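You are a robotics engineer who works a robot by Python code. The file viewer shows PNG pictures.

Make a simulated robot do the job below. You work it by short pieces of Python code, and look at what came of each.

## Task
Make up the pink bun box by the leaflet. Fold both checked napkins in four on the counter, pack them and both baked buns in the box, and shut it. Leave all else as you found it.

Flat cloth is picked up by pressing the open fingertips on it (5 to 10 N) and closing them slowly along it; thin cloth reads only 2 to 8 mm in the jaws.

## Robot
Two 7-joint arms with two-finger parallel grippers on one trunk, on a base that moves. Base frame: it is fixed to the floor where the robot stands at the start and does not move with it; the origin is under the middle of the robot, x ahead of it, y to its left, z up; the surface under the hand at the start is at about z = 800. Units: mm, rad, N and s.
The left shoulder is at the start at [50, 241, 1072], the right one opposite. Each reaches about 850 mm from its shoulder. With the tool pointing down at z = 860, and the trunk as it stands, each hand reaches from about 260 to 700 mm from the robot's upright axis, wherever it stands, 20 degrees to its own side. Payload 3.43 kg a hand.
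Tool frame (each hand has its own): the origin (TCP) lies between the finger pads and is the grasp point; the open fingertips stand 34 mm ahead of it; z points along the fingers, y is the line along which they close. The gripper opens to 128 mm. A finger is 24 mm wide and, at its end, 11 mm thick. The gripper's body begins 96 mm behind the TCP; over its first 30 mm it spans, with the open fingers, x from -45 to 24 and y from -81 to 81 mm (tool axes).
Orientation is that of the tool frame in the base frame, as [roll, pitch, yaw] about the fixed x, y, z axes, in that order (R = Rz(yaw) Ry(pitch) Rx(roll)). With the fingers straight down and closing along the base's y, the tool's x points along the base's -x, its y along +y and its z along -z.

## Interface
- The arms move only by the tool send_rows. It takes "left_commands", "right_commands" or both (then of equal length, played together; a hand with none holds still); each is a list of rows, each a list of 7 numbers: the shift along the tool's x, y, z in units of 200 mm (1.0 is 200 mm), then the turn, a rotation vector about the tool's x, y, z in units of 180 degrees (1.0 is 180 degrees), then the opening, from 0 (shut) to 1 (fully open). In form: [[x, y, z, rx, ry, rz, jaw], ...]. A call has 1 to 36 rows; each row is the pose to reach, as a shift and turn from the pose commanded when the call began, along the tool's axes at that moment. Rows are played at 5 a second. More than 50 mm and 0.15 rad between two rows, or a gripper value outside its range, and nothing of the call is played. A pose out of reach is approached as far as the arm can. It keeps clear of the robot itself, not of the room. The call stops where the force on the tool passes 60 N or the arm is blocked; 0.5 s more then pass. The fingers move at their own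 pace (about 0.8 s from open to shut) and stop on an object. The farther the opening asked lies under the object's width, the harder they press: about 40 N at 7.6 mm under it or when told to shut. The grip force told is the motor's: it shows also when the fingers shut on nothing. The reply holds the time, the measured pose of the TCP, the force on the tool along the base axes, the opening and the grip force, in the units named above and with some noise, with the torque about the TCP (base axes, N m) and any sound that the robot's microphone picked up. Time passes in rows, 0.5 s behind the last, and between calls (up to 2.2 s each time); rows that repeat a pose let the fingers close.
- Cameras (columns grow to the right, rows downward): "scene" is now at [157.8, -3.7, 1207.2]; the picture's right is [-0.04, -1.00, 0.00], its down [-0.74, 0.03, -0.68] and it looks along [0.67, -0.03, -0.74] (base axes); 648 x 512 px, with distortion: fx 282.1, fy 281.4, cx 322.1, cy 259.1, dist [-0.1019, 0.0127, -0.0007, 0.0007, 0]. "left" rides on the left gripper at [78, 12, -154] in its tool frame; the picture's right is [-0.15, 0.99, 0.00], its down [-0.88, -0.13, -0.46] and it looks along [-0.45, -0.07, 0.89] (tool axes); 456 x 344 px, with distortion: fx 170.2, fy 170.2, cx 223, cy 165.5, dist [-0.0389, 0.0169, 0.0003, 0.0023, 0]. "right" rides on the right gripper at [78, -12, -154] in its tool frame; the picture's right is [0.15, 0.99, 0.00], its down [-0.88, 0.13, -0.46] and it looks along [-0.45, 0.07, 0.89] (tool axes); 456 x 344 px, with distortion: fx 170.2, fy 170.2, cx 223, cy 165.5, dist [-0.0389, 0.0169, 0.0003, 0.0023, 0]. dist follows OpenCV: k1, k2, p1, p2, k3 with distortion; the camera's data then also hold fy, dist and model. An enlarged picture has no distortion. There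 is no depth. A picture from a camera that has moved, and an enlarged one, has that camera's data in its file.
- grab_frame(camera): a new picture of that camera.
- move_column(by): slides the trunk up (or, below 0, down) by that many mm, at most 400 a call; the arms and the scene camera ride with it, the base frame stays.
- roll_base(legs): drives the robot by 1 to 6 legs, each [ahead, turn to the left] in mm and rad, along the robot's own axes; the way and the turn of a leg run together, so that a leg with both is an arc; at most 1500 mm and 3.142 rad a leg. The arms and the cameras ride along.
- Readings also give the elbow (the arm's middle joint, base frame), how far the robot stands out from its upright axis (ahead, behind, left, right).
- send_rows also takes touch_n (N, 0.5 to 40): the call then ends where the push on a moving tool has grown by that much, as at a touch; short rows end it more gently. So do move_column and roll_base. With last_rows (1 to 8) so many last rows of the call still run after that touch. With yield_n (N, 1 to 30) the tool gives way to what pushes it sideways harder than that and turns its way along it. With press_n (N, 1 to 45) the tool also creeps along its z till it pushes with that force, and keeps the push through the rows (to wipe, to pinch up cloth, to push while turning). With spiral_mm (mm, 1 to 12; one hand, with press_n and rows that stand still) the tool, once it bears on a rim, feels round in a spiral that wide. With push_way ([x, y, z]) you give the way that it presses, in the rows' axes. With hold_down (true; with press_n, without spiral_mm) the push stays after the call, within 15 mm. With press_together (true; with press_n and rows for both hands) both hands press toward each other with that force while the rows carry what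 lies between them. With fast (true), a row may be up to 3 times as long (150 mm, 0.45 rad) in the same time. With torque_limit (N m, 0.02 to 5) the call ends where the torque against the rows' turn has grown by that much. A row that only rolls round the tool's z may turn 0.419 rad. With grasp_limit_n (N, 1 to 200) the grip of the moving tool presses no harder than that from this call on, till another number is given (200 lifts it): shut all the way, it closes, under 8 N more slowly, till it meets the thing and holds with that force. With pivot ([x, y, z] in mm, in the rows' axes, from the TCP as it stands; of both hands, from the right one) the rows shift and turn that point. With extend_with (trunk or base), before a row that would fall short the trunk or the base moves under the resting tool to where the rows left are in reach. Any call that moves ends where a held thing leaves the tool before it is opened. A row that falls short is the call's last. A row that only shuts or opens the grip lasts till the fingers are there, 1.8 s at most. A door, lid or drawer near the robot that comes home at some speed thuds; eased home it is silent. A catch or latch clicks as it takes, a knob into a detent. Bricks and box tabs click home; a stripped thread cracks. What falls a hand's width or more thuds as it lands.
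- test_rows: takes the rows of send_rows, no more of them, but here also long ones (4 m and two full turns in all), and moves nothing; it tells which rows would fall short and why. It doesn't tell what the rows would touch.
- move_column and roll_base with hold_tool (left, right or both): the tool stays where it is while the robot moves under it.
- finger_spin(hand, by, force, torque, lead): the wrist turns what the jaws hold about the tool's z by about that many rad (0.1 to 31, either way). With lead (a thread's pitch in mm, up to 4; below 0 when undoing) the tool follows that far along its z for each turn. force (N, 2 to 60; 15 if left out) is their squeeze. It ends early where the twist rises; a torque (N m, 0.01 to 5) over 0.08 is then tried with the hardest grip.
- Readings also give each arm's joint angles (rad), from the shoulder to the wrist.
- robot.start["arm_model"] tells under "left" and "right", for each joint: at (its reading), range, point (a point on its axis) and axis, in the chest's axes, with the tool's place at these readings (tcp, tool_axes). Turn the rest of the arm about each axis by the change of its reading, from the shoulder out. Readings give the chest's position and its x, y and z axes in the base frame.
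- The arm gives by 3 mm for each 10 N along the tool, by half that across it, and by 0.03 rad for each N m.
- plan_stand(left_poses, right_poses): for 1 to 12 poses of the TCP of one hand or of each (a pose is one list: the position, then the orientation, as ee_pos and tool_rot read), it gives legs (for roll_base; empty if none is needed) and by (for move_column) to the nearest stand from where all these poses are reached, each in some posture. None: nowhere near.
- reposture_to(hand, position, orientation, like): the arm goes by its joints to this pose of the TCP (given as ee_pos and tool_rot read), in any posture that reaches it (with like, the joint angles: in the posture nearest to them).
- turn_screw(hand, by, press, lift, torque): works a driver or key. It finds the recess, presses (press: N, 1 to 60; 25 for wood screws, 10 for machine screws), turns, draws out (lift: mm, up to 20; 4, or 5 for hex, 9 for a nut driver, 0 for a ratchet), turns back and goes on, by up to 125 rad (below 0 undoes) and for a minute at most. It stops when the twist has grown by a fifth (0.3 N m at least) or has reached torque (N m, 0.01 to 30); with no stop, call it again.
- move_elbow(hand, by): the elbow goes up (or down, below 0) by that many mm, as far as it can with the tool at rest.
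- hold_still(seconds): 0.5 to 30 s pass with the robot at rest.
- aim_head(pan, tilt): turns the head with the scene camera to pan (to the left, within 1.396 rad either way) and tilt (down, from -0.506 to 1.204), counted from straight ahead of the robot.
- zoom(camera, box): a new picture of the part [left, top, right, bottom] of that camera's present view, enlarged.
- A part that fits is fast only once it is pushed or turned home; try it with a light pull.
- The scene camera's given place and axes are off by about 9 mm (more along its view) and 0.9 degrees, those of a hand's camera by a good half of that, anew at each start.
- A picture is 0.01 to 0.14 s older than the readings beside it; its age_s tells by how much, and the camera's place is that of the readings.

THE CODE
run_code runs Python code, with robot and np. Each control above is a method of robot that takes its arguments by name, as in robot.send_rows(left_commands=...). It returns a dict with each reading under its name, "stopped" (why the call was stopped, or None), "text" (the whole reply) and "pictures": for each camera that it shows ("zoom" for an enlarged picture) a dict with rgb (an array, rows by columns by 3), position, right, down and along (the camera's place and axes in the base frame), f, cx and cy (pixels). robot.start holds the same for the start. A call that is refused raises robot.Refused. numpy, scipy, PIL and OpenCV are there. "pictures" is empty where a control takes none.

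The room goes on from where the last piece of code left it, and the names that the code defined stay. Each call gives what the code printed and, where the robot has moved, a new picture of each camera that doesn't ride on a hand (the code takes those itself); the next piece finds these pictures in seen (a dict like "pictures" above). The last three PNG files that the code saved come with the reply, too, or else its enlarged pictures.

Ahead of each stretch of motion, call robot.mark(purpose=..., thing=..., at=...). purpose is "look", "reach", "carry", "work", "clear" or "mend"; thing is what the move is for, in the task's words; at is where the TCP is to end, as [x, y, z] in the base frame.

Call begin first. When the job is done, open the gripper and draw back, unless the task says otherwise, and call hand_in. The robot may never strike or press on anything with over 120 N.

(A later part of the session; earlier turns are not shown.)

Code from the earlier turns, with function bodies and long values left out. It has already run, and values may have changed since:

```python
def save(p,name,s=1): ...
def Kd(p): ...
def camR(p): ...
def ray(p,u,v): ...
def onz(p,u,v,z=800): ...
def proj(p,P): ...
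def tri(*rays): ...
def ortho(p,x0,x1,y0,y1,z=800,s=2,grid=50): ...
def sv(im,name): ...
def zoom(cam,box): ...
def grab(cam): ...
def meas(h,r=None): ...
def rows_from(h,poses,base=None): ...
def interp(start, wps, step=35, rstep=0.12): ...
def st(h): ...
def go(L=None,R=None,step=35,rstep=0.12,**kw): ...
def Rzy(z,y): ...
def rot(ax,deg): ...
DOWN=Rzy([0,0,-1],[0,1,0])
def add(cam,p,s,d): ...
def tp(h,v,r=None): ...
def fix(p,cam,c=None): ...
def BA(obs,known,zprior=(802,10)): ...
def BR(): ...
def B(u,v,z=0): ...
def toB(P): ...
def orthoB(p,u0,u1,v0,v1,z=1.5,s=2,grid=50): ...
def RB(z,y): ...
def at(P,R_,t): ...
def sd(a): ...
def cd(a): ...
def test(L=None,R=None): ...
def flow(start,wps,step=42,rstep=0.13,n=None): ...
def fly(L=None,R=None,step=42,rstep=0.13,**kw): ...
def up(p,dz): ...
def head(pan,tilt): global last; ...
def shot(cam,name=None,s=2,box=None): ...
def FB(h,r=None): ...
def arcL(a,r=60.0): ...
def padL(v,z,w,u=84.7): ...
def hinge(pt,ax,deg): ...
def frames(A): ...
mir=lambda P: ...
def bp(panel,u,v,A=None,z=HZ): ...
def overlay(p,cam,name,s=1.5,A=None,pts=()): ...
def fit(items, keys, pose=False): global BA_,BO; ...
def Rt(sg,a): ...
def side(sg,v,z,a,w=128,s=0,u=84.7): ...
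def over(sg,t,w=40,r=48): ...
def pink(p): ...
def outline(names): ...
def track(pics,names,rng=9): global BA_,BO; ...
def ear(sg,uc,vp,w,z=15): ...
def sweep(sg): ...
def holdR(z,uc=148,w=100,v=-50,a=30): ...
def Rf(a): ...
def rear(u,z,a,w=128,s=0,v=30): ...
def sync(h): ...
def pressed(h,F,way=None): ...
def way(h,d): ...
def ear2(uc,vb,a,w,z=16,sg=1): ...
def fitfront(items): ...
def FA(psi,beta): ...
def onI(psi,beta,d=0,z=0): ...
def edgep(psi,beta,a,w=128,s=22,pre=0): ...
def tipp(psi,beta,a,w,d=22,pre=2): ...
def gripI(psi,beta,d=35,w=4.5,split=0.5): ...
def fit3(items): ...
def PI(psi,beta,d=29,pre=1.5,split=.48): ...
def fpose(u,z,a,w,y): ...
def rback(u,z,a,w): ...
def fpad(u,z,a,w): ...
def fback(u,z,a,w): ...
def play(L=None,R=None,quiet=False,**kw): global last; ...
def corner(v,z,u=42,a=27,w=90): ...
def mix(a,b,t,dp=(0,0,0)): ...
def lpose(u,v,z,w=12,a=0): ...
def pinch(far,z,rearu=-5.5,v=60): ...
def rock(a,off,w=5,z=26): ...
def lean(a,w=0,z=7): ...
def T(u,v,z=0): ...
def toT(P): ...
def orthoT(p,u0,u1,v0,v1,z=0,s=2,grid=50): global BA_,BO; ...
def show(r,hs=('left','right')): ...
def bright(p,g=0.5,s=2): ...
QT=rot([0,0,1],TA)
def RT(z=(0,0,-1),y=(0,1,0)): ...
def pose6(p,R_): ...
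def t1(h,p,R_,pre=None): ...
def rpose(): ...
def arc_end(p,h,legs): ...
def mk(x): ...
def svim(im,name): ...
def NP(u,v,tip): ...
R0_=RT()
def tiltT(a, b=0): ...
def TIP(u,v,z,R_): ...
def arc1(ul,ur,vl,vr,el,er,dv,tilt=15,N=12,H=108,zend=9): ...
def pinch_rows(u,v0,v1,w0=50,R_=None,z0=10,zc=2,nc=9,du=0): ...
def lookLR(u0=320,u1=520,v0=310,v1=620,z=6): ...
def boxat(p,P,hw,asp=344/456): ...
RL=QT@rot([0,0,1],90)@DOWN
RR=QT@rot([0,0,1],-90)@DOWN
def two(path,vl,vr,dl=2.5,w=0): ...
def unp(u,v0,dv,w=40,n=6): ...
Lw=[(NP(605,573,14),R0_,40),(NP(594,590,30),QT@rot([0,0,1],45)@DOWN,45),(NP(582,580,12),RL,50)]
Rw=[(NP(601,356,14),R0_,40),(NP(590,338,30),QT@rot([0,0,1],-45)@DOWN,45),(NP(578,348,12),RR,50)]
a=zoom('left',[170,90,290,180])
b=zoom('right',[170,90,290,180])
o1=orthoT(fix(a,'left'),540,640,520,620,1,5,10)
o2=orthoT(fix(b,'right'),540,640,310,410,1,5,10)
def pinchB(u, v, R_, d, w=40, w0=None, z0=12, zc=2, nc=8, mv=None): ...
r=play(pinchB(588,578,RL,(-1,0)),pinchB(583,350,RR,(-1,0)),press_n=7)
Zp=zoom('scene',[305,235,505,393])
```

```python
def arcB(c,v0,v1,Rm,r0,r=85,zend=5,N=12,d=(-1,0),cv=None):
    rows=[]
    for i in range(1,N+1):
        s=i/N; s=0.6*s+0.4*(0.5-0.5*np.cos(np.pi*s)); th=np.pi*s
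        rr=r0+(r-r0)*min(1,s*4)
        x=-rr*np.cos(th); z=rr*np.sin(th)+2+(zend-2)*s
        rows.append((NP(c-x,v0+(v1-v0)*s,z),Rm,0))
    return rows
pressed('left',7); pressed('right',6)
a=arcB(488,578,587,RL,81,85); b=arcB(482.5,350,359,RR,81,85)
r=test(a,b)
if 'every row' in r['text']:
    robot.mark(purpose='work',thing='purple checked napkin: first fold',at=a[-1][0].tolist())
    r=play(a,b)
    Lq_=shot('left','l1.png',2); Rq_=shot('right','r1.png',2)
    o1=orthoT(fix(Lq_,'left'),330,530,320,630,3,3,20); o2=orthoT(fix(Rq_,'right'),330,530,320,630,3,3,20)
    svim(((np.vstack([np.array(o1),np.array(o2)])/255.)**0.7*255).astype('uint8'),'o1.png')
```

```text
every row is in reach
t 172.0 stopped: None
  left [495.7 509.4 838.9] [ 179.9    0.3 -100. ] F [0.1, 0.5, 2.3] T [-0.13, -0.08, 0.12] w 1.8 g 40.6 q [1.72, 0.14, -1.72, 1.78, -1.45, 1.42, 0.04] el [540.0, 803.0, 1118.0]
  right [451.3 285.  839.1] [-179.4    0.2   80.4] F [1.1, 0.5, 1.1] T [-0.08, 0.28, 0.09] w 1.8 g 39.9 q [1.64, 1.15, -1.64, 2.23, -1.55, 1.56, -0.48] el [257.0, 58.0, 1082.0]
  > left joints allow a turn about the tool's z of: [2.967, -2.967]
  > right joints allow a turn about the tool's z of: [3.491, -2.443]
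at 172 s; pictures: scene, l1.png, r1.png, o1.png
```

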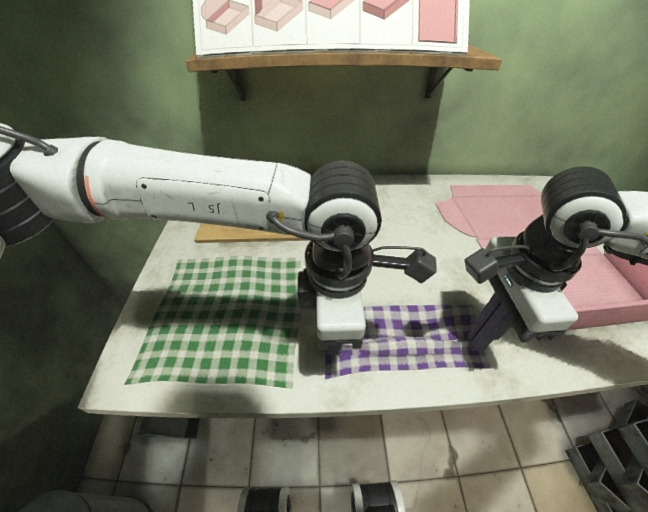

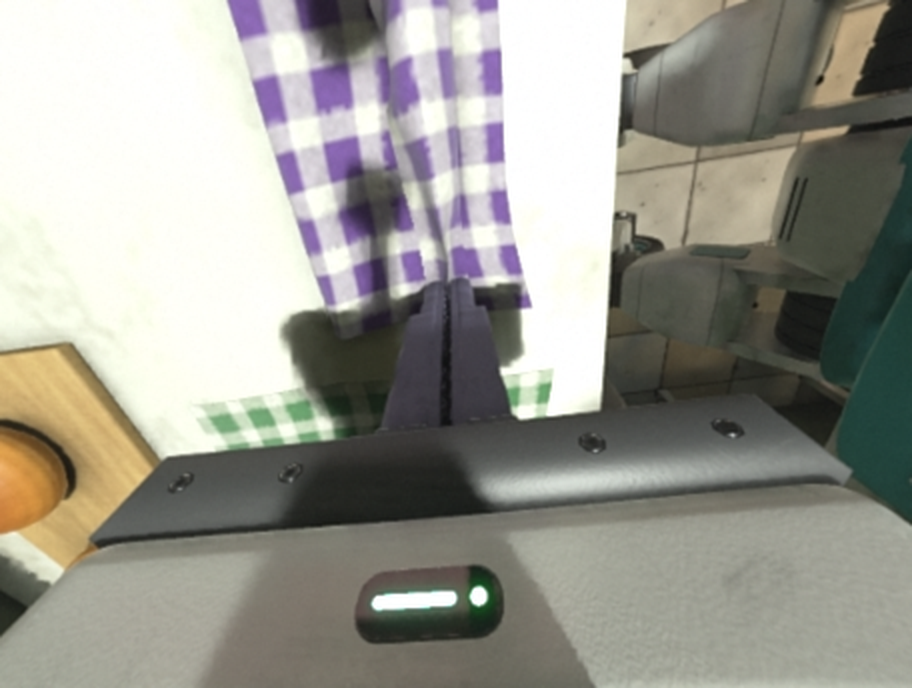

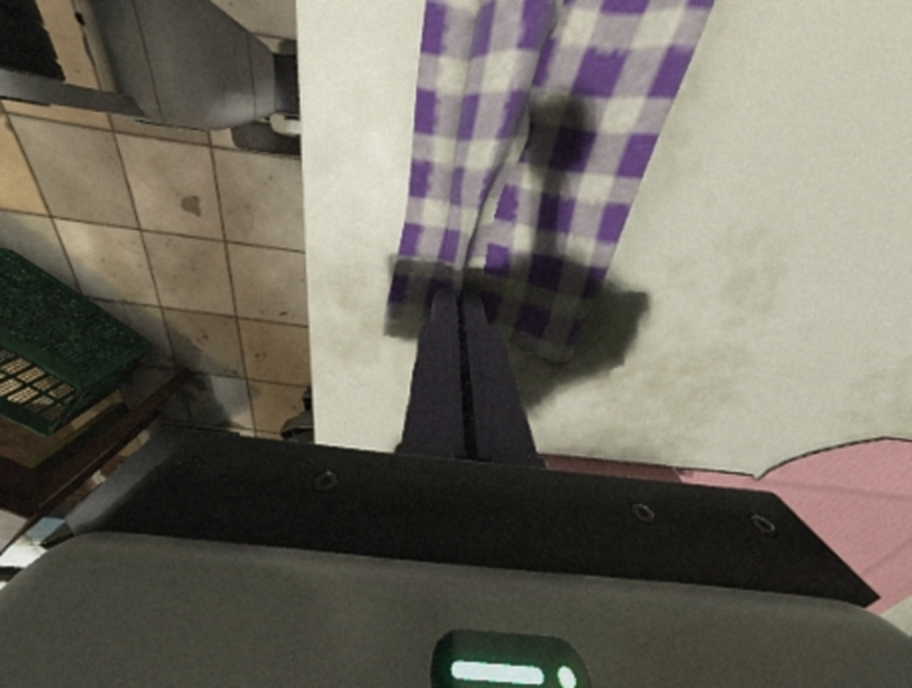

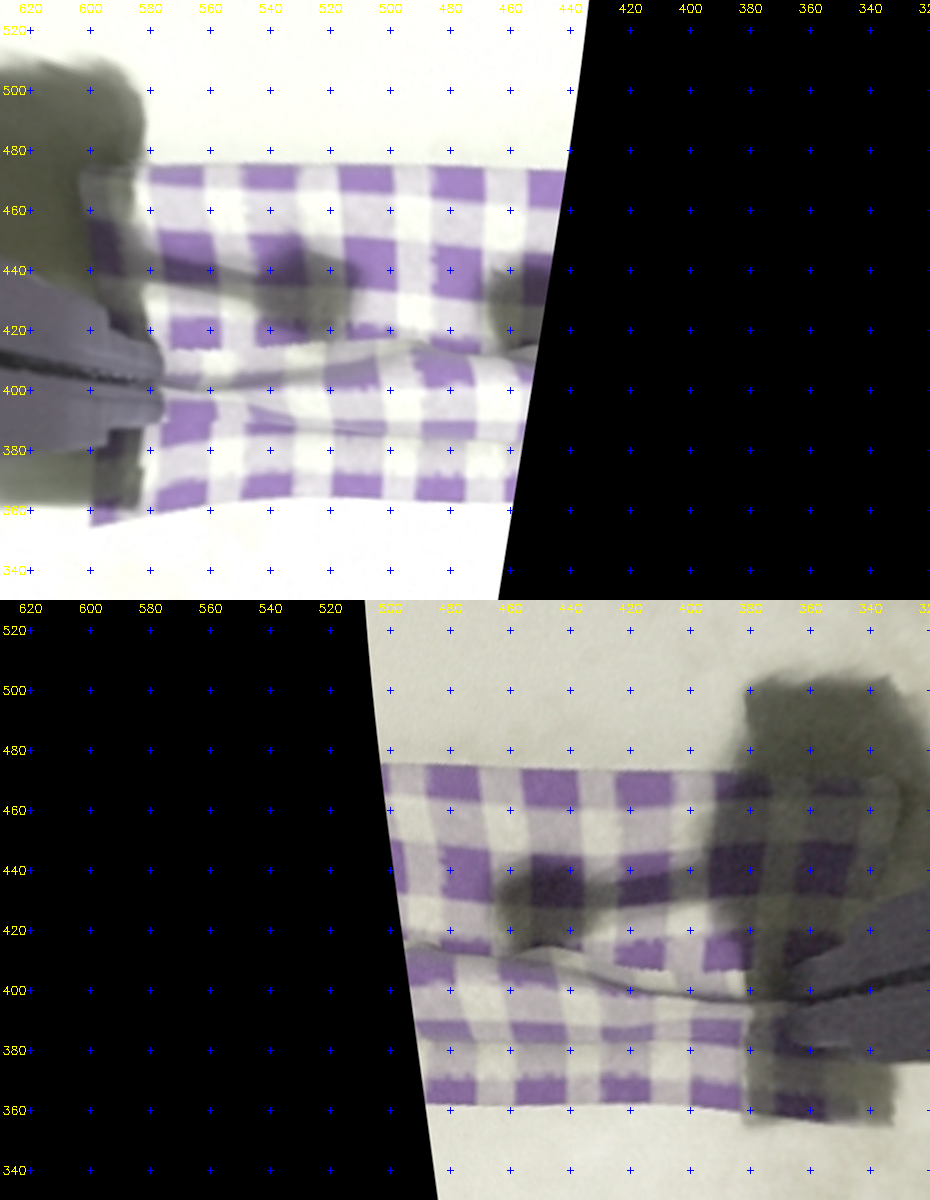

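```python
bright(zoom('scene',[355,290,495,400]),0.7).save('z.png')
bright(zoom('left',[130,20,310,156]),0.9).save('l1.png'); bright(zoom('right',[160,30,340,166]),0.6).save('r1.png')
```

```text
at 172 s; pictures: z.png, l1.png, r1.png
```

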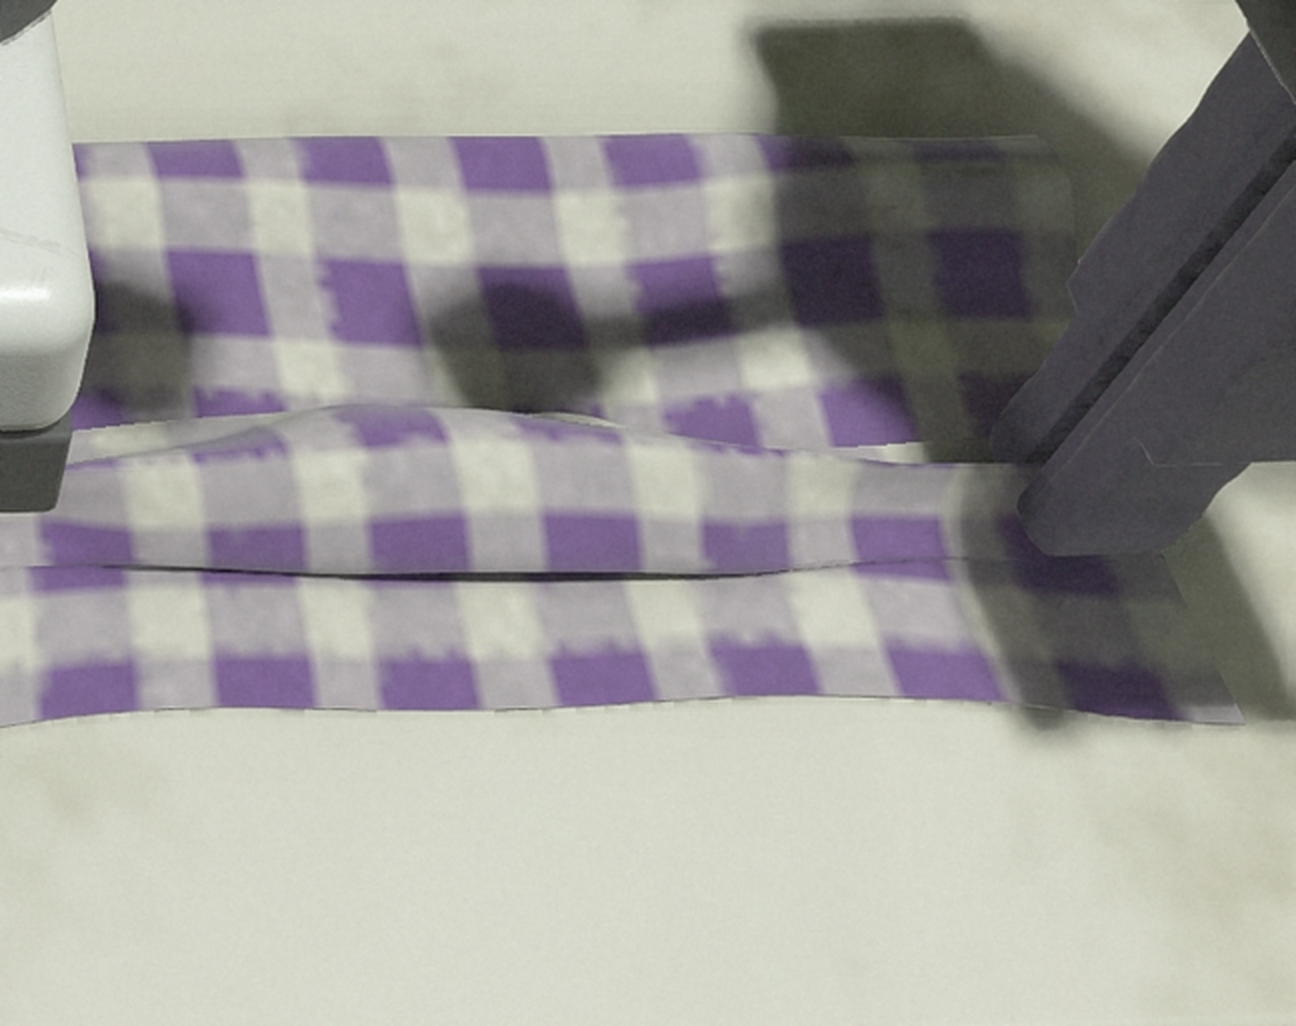

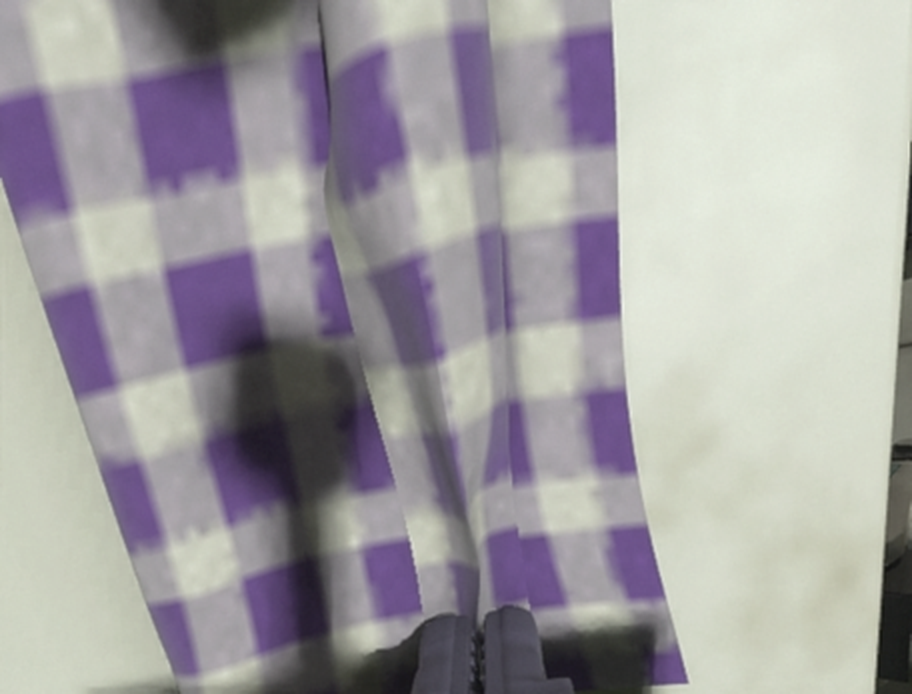

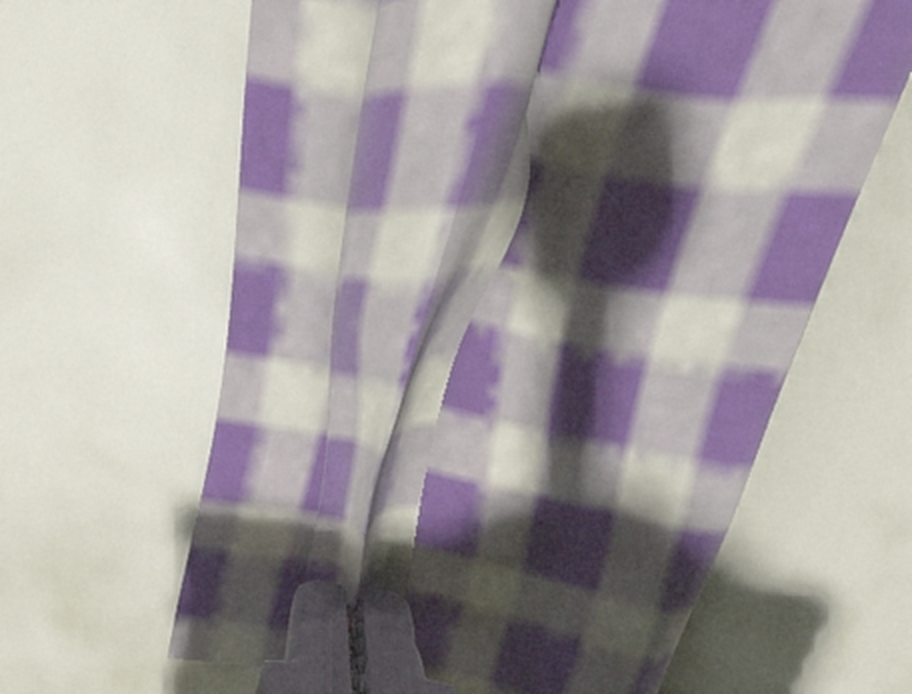

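```python
def both(path,vl,vr,dl=2.7):
    return [(NP(u+dl,vl,z),RL,w) for u,z,w in path],[(NP(u-dl,vr,z),RR,w) for u,z,w in path]
a,b=both([(398,14,0),(388,20,0),(377,16,0),(371,8,0),(370,5,0),(374,5,10),(380,5,22),(386,5,34),(386,5,34)],587,359)
r=test(a,b)
if 'every row' in r['text']:
    robot.mark(purpose='work',thing='purple checked napkin: first fold, lay the edge down',at=a[-1][0].tolist())
    r=play(a,b)
    bright(zoom('scene',[355,290,495,400]),0.7).save('z.png')
    bright(zoom('left',[130,20,310,156]),0.9).save('l1.png'); bright(zoom('right',[160,30,340,166]),0.6).save('r1.png')
```

```text
every row is in reach
t 174.2 stopped: None
  left [482.2 512.  839.2] [-179.9    0.3 -100. ] F [-0.3, 1.5, 0.3] T [-0.44, -0.04, 0.06] w 33.7 g 0.0 q [1.74, 0.13, -1.73, 1.83, -1.44, 1.41, 0.09] el [539.0, 802.0, 1124.0]
  right [437.5 287.  839.4] [-179.5    0.2   80.4] F [0.2, -0.5, 1.2] T [-0.01, 0.11, -0.09] w 33.9 g 0.0 q [1.62, 1.18, -1.62, 2.29, -1.55, 1.56, -0.45] el [249.0, 55.0, 1080.0]
  > left joints allow a turn about the tool's z of: [2.967, -2.967]
  > right joints allow a turn about the tool's z of: [3.316, -2.443]
at 174 s; pictures: scene, z.png, l1.png, r1.png
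```

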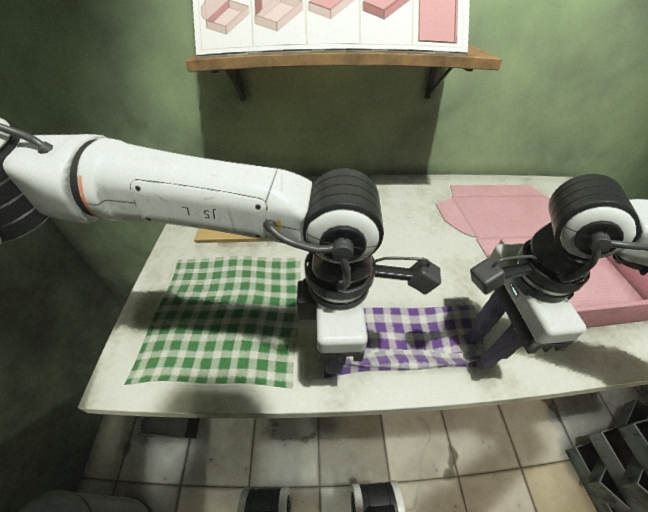

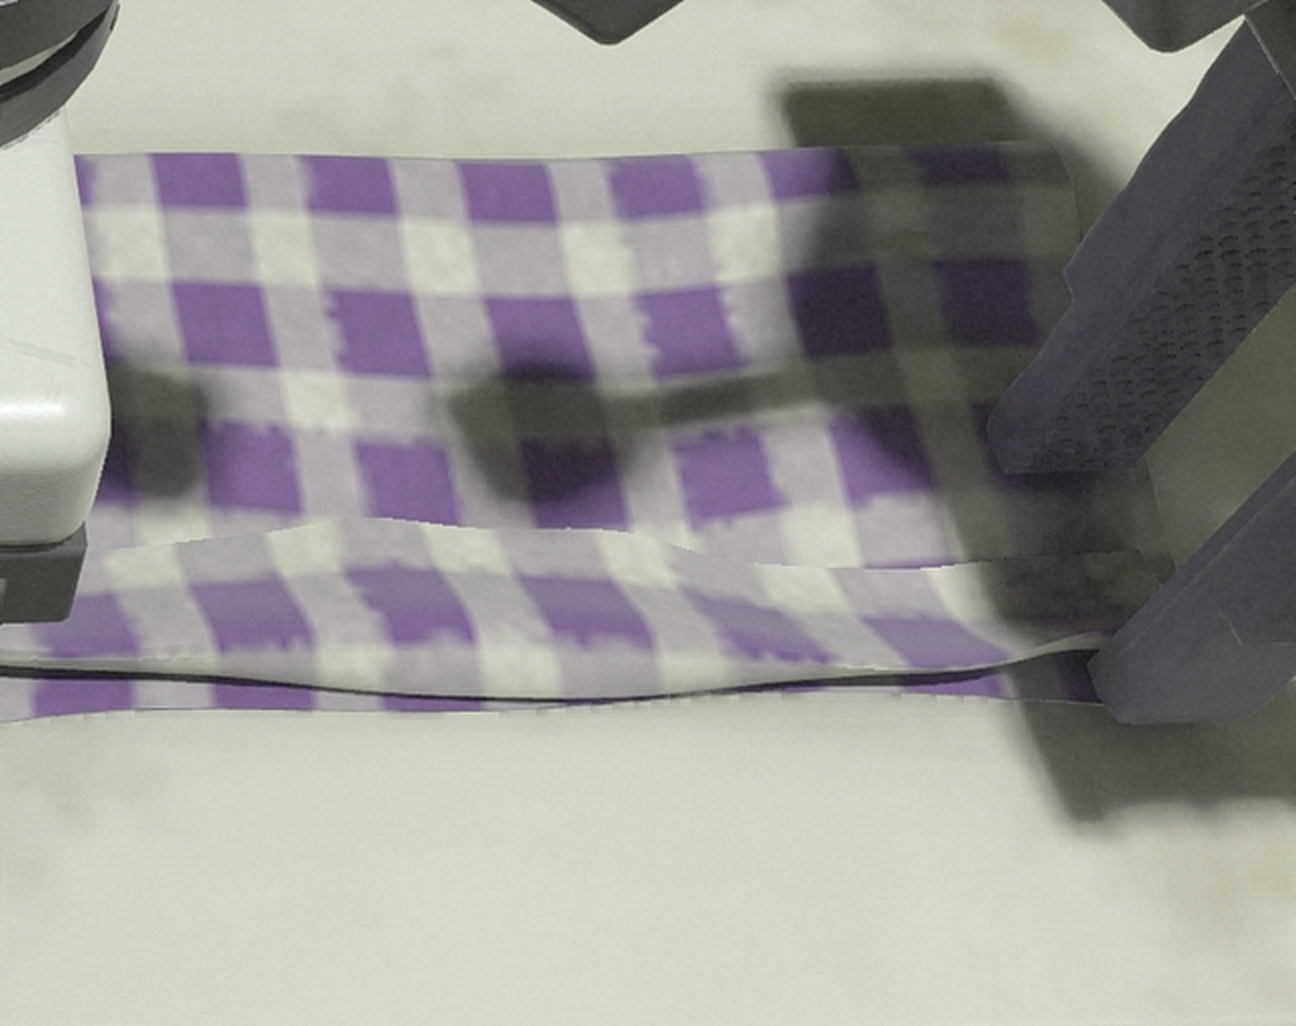

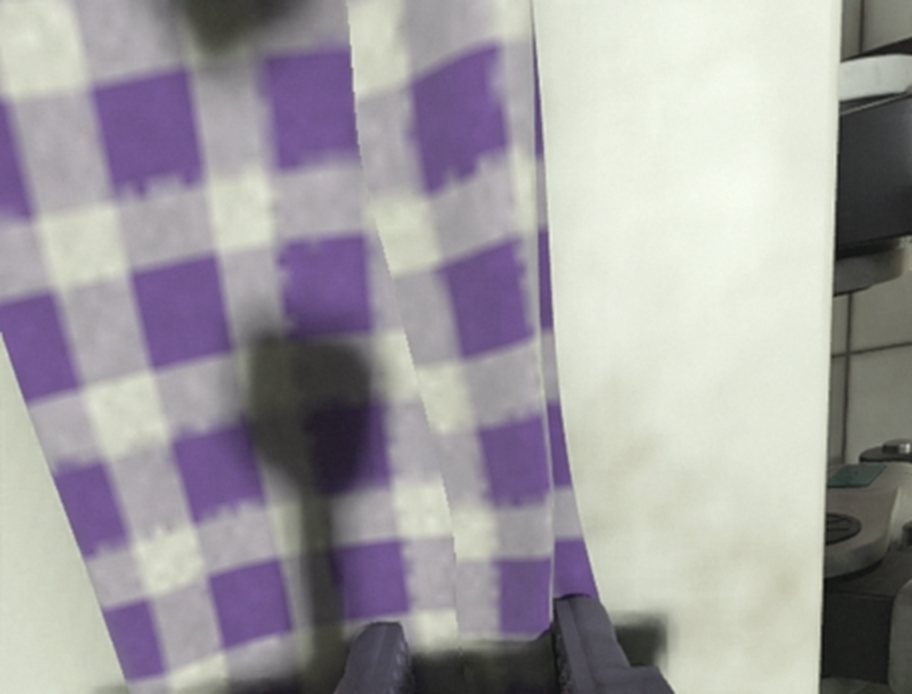

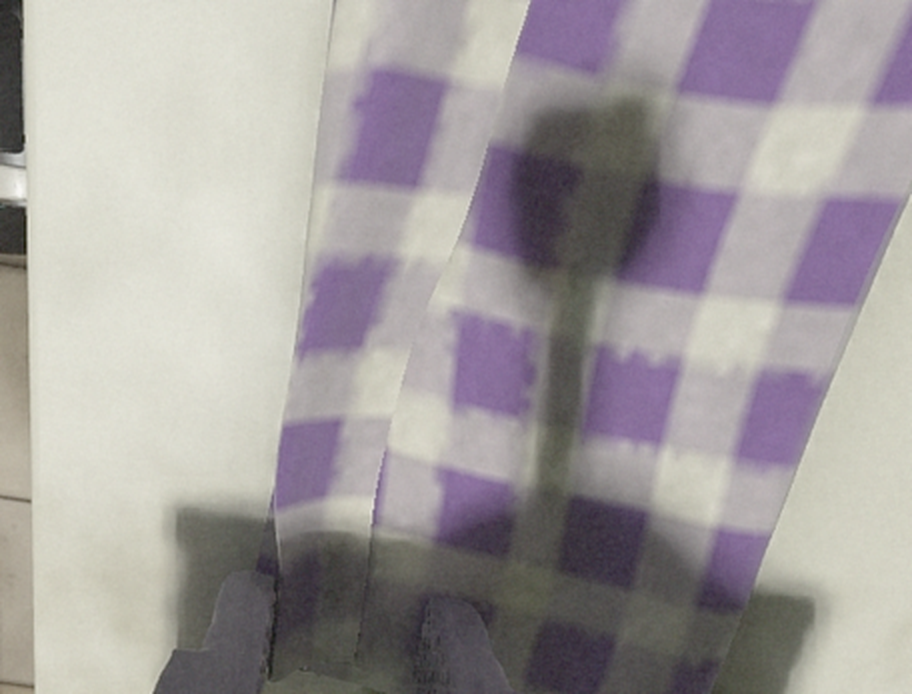

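```python
a,b=both([(384,12,36),(378,28,40),(380,48,40)],587,359)
robot.mark(purpose='clear',thing='purple checked napkin',at=a[-1][0].tolist())
r=play(a,b)
bright(zoom('scene',[325,280,505,420]),0.7).save('z.png')
Lq_=grab('left'); Rq_=grab('right')
o1=orthoT(fix(Lq_,'left'),310,510,320,630,3,3,20); o2=orthoT(fix(Rq_,'right'),310,510,320,630,3,3,20)
svim(((np.vstack([np.array(o1),np.array(o2)])/255.)**0.7*255).astype('uint8'),'o1.png')
```

```text
t 175.3 stopped: None
  left [476.5 512.9 882.5] [-179.9    0.3 -100.1] F [1.1, -0.1, -1.8] T [0.05, 0.18, -0.21] w 39.6 g 0.1 q [1.81, 0.14, -1.65, 1.84, -1.36, 1.47, 0.09] el [535.0, 805.0, 1145.0]
  right [431.9 288.3 883. ] [-179.5    0.2   80.4] F [-0.1, 0.1, -0.6] T [-0.08, 0.1, -0.12] w 39.8 g 0.1 q [1.7, 1.18, -1.54, 2.3, -1.43, 1.66, -0.44] el [247.0, 55.0, 1093.0]
  > left joints allow a turn about the tool's z of: [2.967, -3.491]
  > right joints allow a turn about the tool's z of: [3.316, -2.443]
at 175 s; pictures: scene, z.png, o1.png
```

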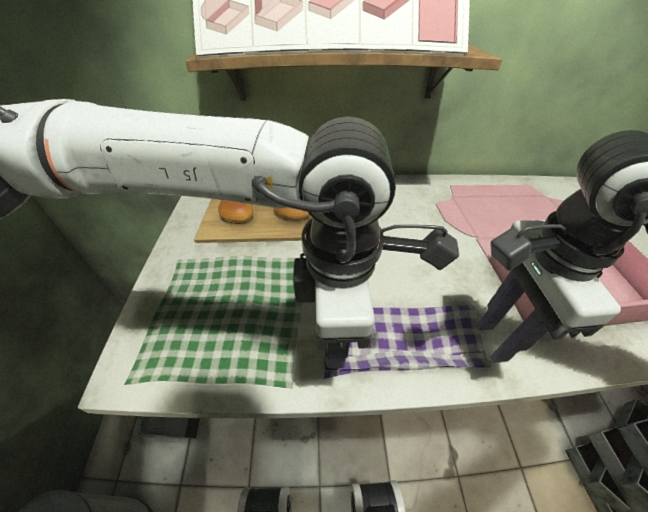

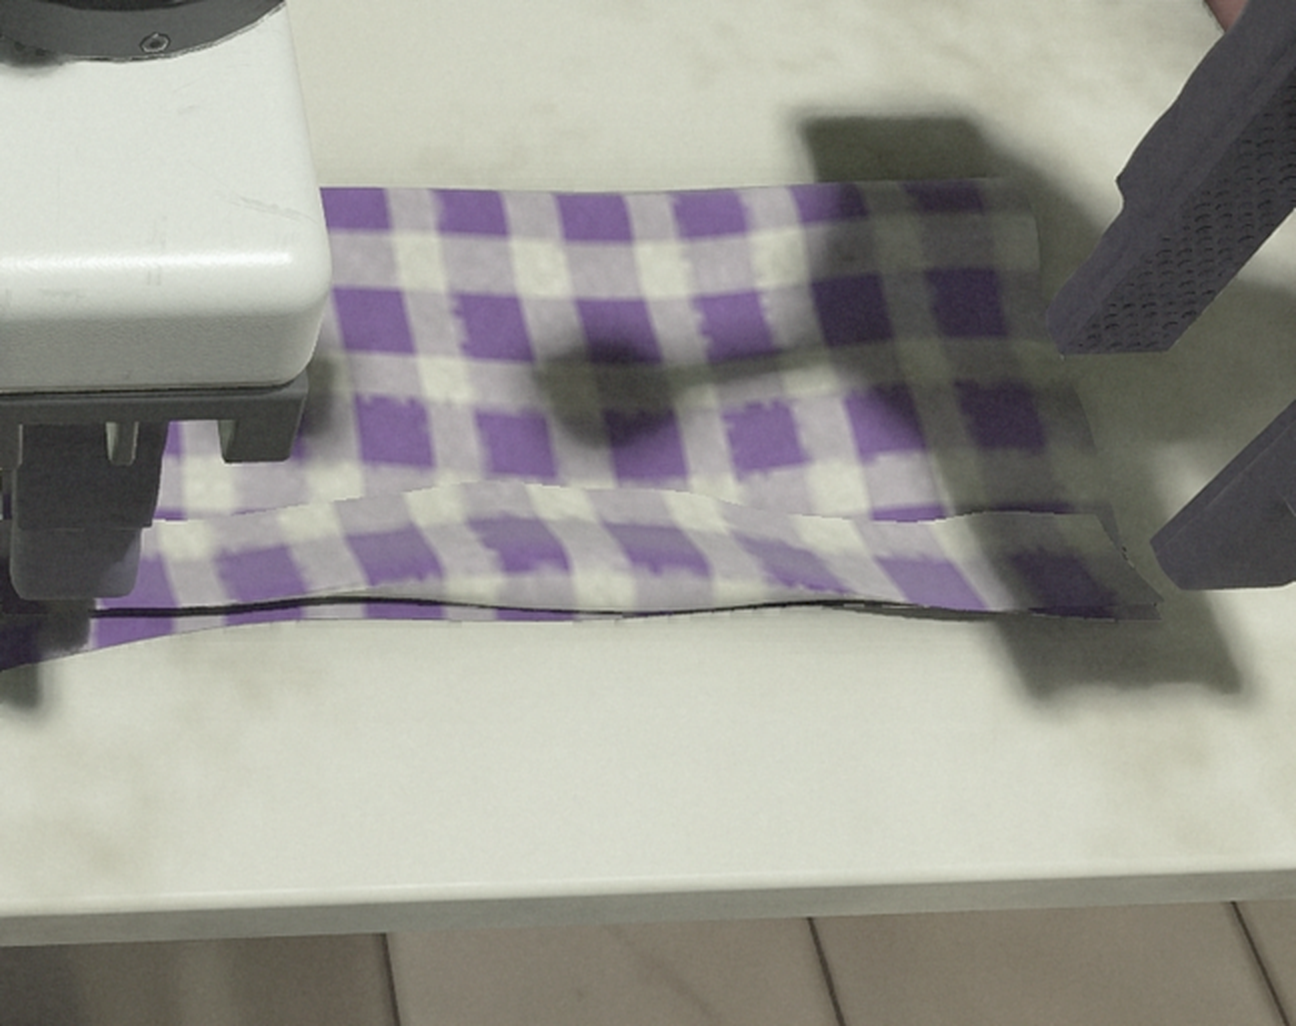

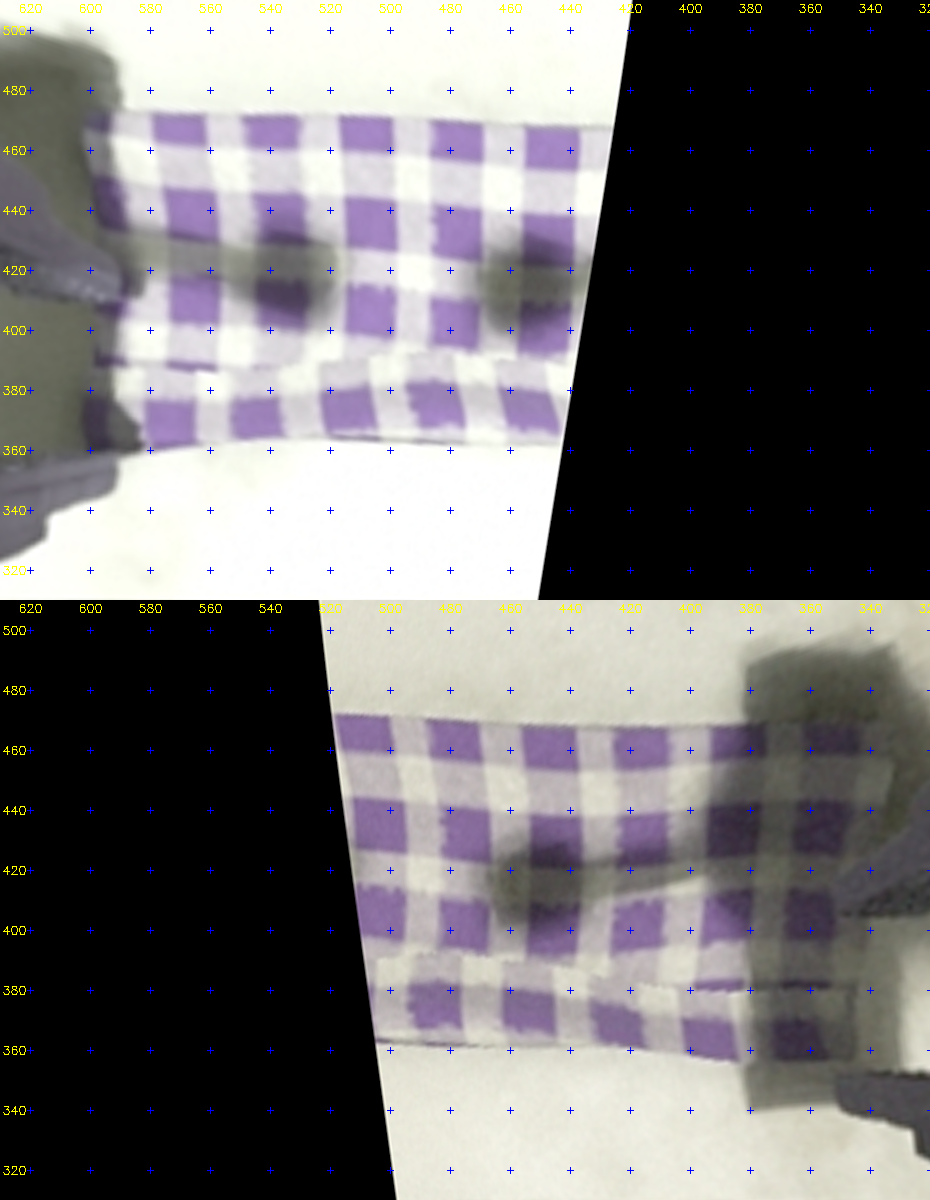

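```python
Lw=[(NP(500,760,60),RL,40),(NP(580,889,12),RL,40)]
Rw=[(NP(497,528,60),RR,40),(NP(576.5,656,12),RR,40)]
a=flow(st('left'),Lw); b=flow(st('right'),Rw,n=len(a))
r=test(a,b)
if 'every row' in r['text']:
    robot.mark(purpose='reach',thing='green checked napkin, far corners',at=a[-1][0].tolist())
    play(a,b)
    a=zoom('left',[170,90,290,180]); b=zoom('right',[170,90,290,180])
    o1=orthoT(fix(a,'left'),540,640,830,930,1,5,10); o2=orthoT(fix(b,'right'),540,640,615,715,1,5,10)
    svim(((np.hstack([np.array(o1),np.array(o2)])/255.)**0.6*255).astype('uint8'),'o1.png')
```

```text
every row is in reach
t 177.8 stopped: None
  left [722.4 776.3 847.9] [ 180.     0.2 -100.1] F [-2.6, -0.2, -0.2] T [-0.13, -0.6, 0.07] w 39.6 g 0.1 q [1.7, 0.73, -1.74, 1.4, -1.46, 1.5, -0.93] el [503.0, 980.0, 1103.0]
  right [677.5 547.6 843.1] [-179.3    0.3   80.4] F [0.5, 0.2, 0.6] T [-0.21, 0.1, -0.09] w 39.8 g 0.0 q [1.61, -0.04, -1.63, 0.97, -1.49, 1.55, -0.55] el [468.0, 336.0, 1086.0]
  > left joints allow a turn about the tool's z of: [1.92, -3.84]
  > right joints allow a turn about the tool's z of: [3.491, -2.443]
at 178 s; pictures: scene, o1.png
```

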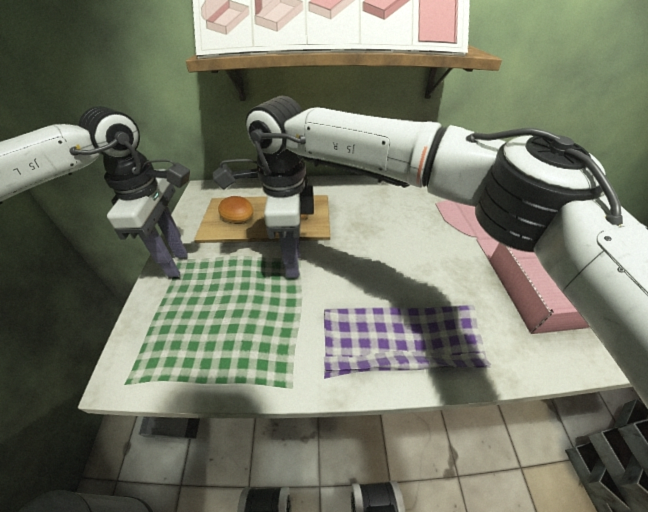

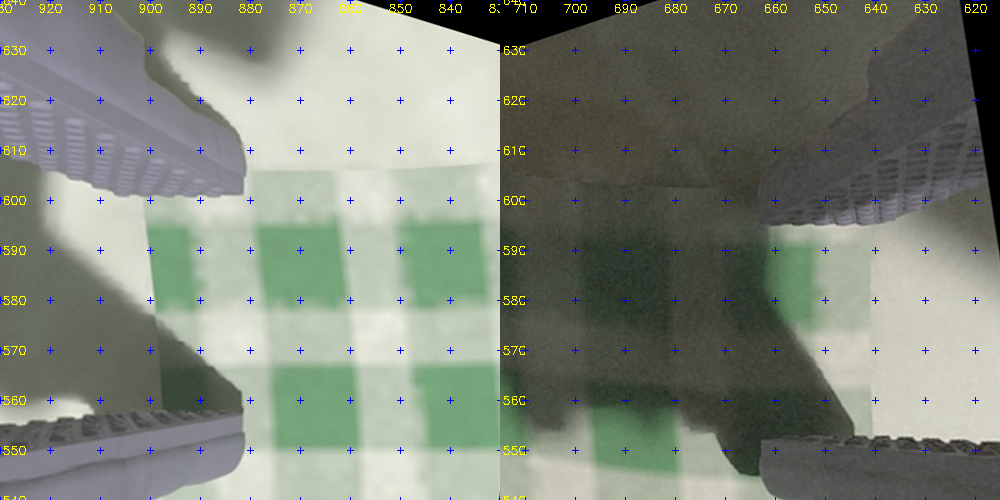

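```python
robot.mark(purpose='work',thing='green checked napkin: pinch up its far edge',at=NP(561,888,1).tolist())
r=play(pinchB(580,888,RL,(-1,0)),pinchB(576.5,656,RR,(-1,0)),press_n=7)
Zg_=zoom('scene',[115,240,315,398]); svim(orthoT(fix(Zg_,'scene'),320,640,610,940,1,3,50),'o2.png')
Zp=zoom('scene',[315,280,495,420]); svim(orthoT(fix(Zp,'scene'),330,510,310,630,2,3,20),'o1.png')
```

```text
t 181.3 stopped: None
  left [704.6 777.9 835.4] [-179.6    0.3 -100.1] F [2.2, 2.7, 6.4] T [-0.46, 0.19, 0.01] w 1.8 g 39.9 q [1.68, 0.78, -1.75, 1.5, -1.49, 1.48, -0.87] el [496.0, 993.0, 1098.0]
  right [659.5 551.  835.2] [-179.6    0.1   80.2] F [2.7, -0.2, 6.6] T [0.25, 0.16, -0.11] w 2.2 g 7.5 q [1.6, 0.0, -1.64, 1.09, -1.5, 1.53, -0.47] el [467.0, 323.0, 1083.0]
  > left joints allow a turn about the tool's z of: [2.094, -3.84]
  > right joints allow a turn about the tool's z of: [3.491, -2.443]
  >> left_mean force: [2.11, 2.54, 5.75]
  >> right_mean force: [2.65, -0.41, 6.67]
at 181 s; pictures: scene, o2.png, o1.png
```

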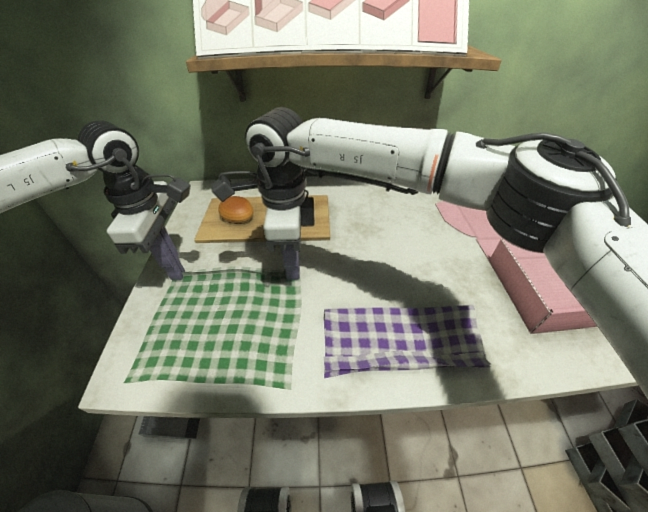

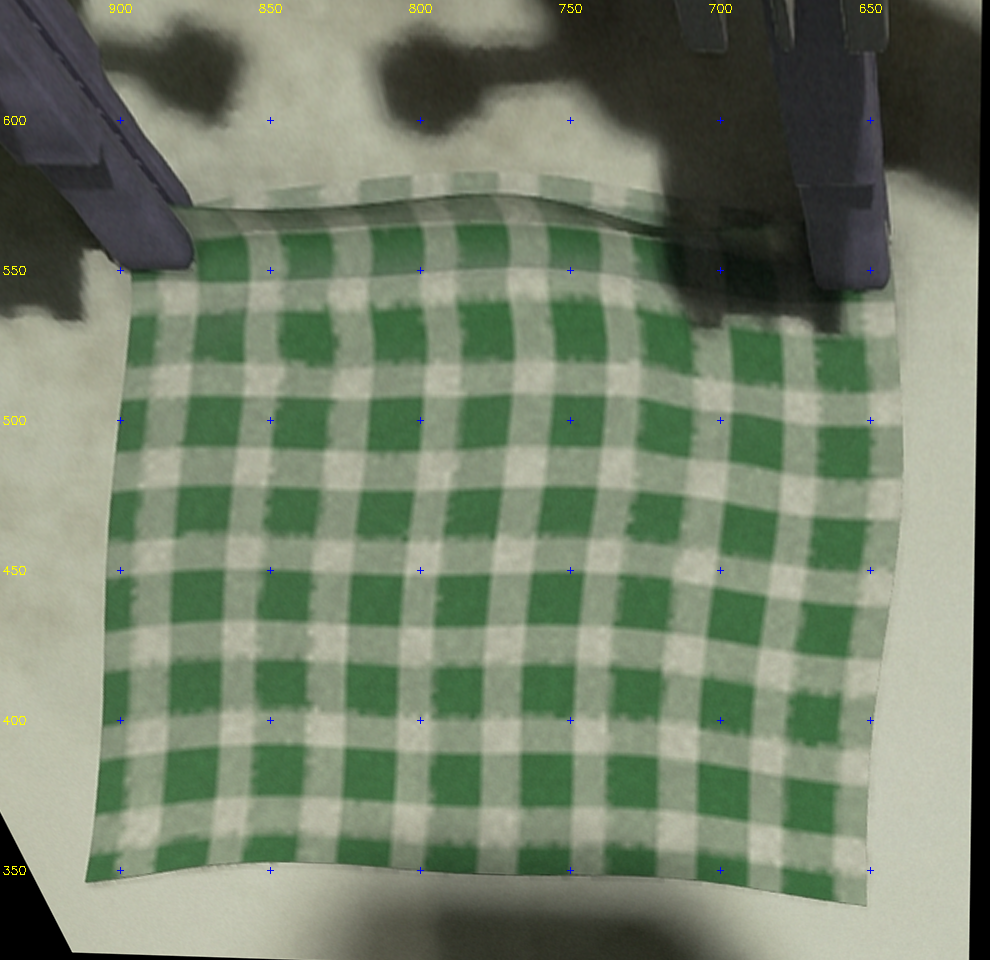

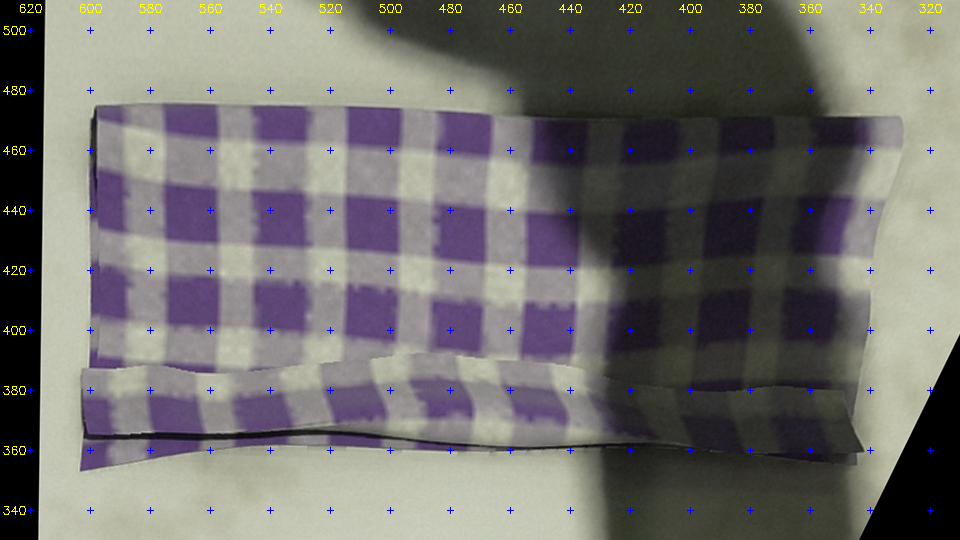

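```python
def foldrows(c,v0,v1,Rm,r0,r=96,rend=102,zend=5,N=13,wend=34):
    rows=[]
    for i in range(1,N+1):
        s=i/N; s=0.6*s+0.4*(0.5-0.5*np.cos(np.pi*s)); th=np.pi*s
        rr=r0+(r-r0)*min(1,s*4)+(rend-r)*max(0,(s-0.7)/0.3)
        rows.append((NP(c+rr*np.cos(th),v0+(v1-v0)*s,rr*np.sin(th)+2+(zend-2)*s),Rm,0))
    e=c-rend
    return rows,[(NP(e,v1,zend),Rm,0)]+[(NP(e+du,v1,z),Rm,w) for du,z,w in [(4,zend,10),(10,zend,22),(16,zend,34),(16,zend,34),(14,12,36),(8,30,40),(10,50,40)]]
pressed('left',6); pressed('right',6)
a,a2=foldrows(463,888,897,RL,98); b,b2=foldrows(456,656,665,RR,101)
r=test(a+a2,b+b2)
if 'every row' in r['text']:
    robot.mark(purpose='work',thing='green checked napkin: first fold',at=a[-1][0].tolist())
    r=play([(st('left')[0],RL,0)]+a,[(st('right')[0],RR,0)]+b)
    Lq_=grab('left'); Rq_=grab('right')
    o1=orthoT(fix(Lq_,'left'),310,510,630,940,3,3,20); o2=orthoT(fix(Rq_,'right'),310,510,630,940,3,3,20)
    svim(((np.vstack([np.array(o1),np.array(o2)])/255.)**0.7*255).astype('uint8'),'o1.png')
    bright(zoom('scene',[120,290,300,432]),0.7).save('z.png')
```

```text
every row is in reach
t 184.5 stopped: None
  left [507.6 822.5 839.6] [179.5   0.2 -99.6] F [2.4, 0.9, -0.7] T [-0.33, 0.42, 0.19] w 1.8 g 40.2 q [1.73, 1.26, -1.74, 2.34, -1.54, 1.53, -0.51] el [390.0, 1097.0, 1089.0]
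  right [461.6 594.3 839.4] [-179.7    0.1   80.2] F [0.9, 1.0, 2.5] T [-0.14, 0.22, 0.02] w 2.2 g 7.4 q [1.65, 0.09, -1.64, 1.89, -1.51, 1.49, 0.23] el [462.0, 295.0, 1098.0]
  > left joints allow a turn about the tool's z of: [2.443, -3.491]
  > right joints allow a turn about the tool's z of: [2.793, -3.142]
at 184 s; pictures: scene, o1.png, z.png
```

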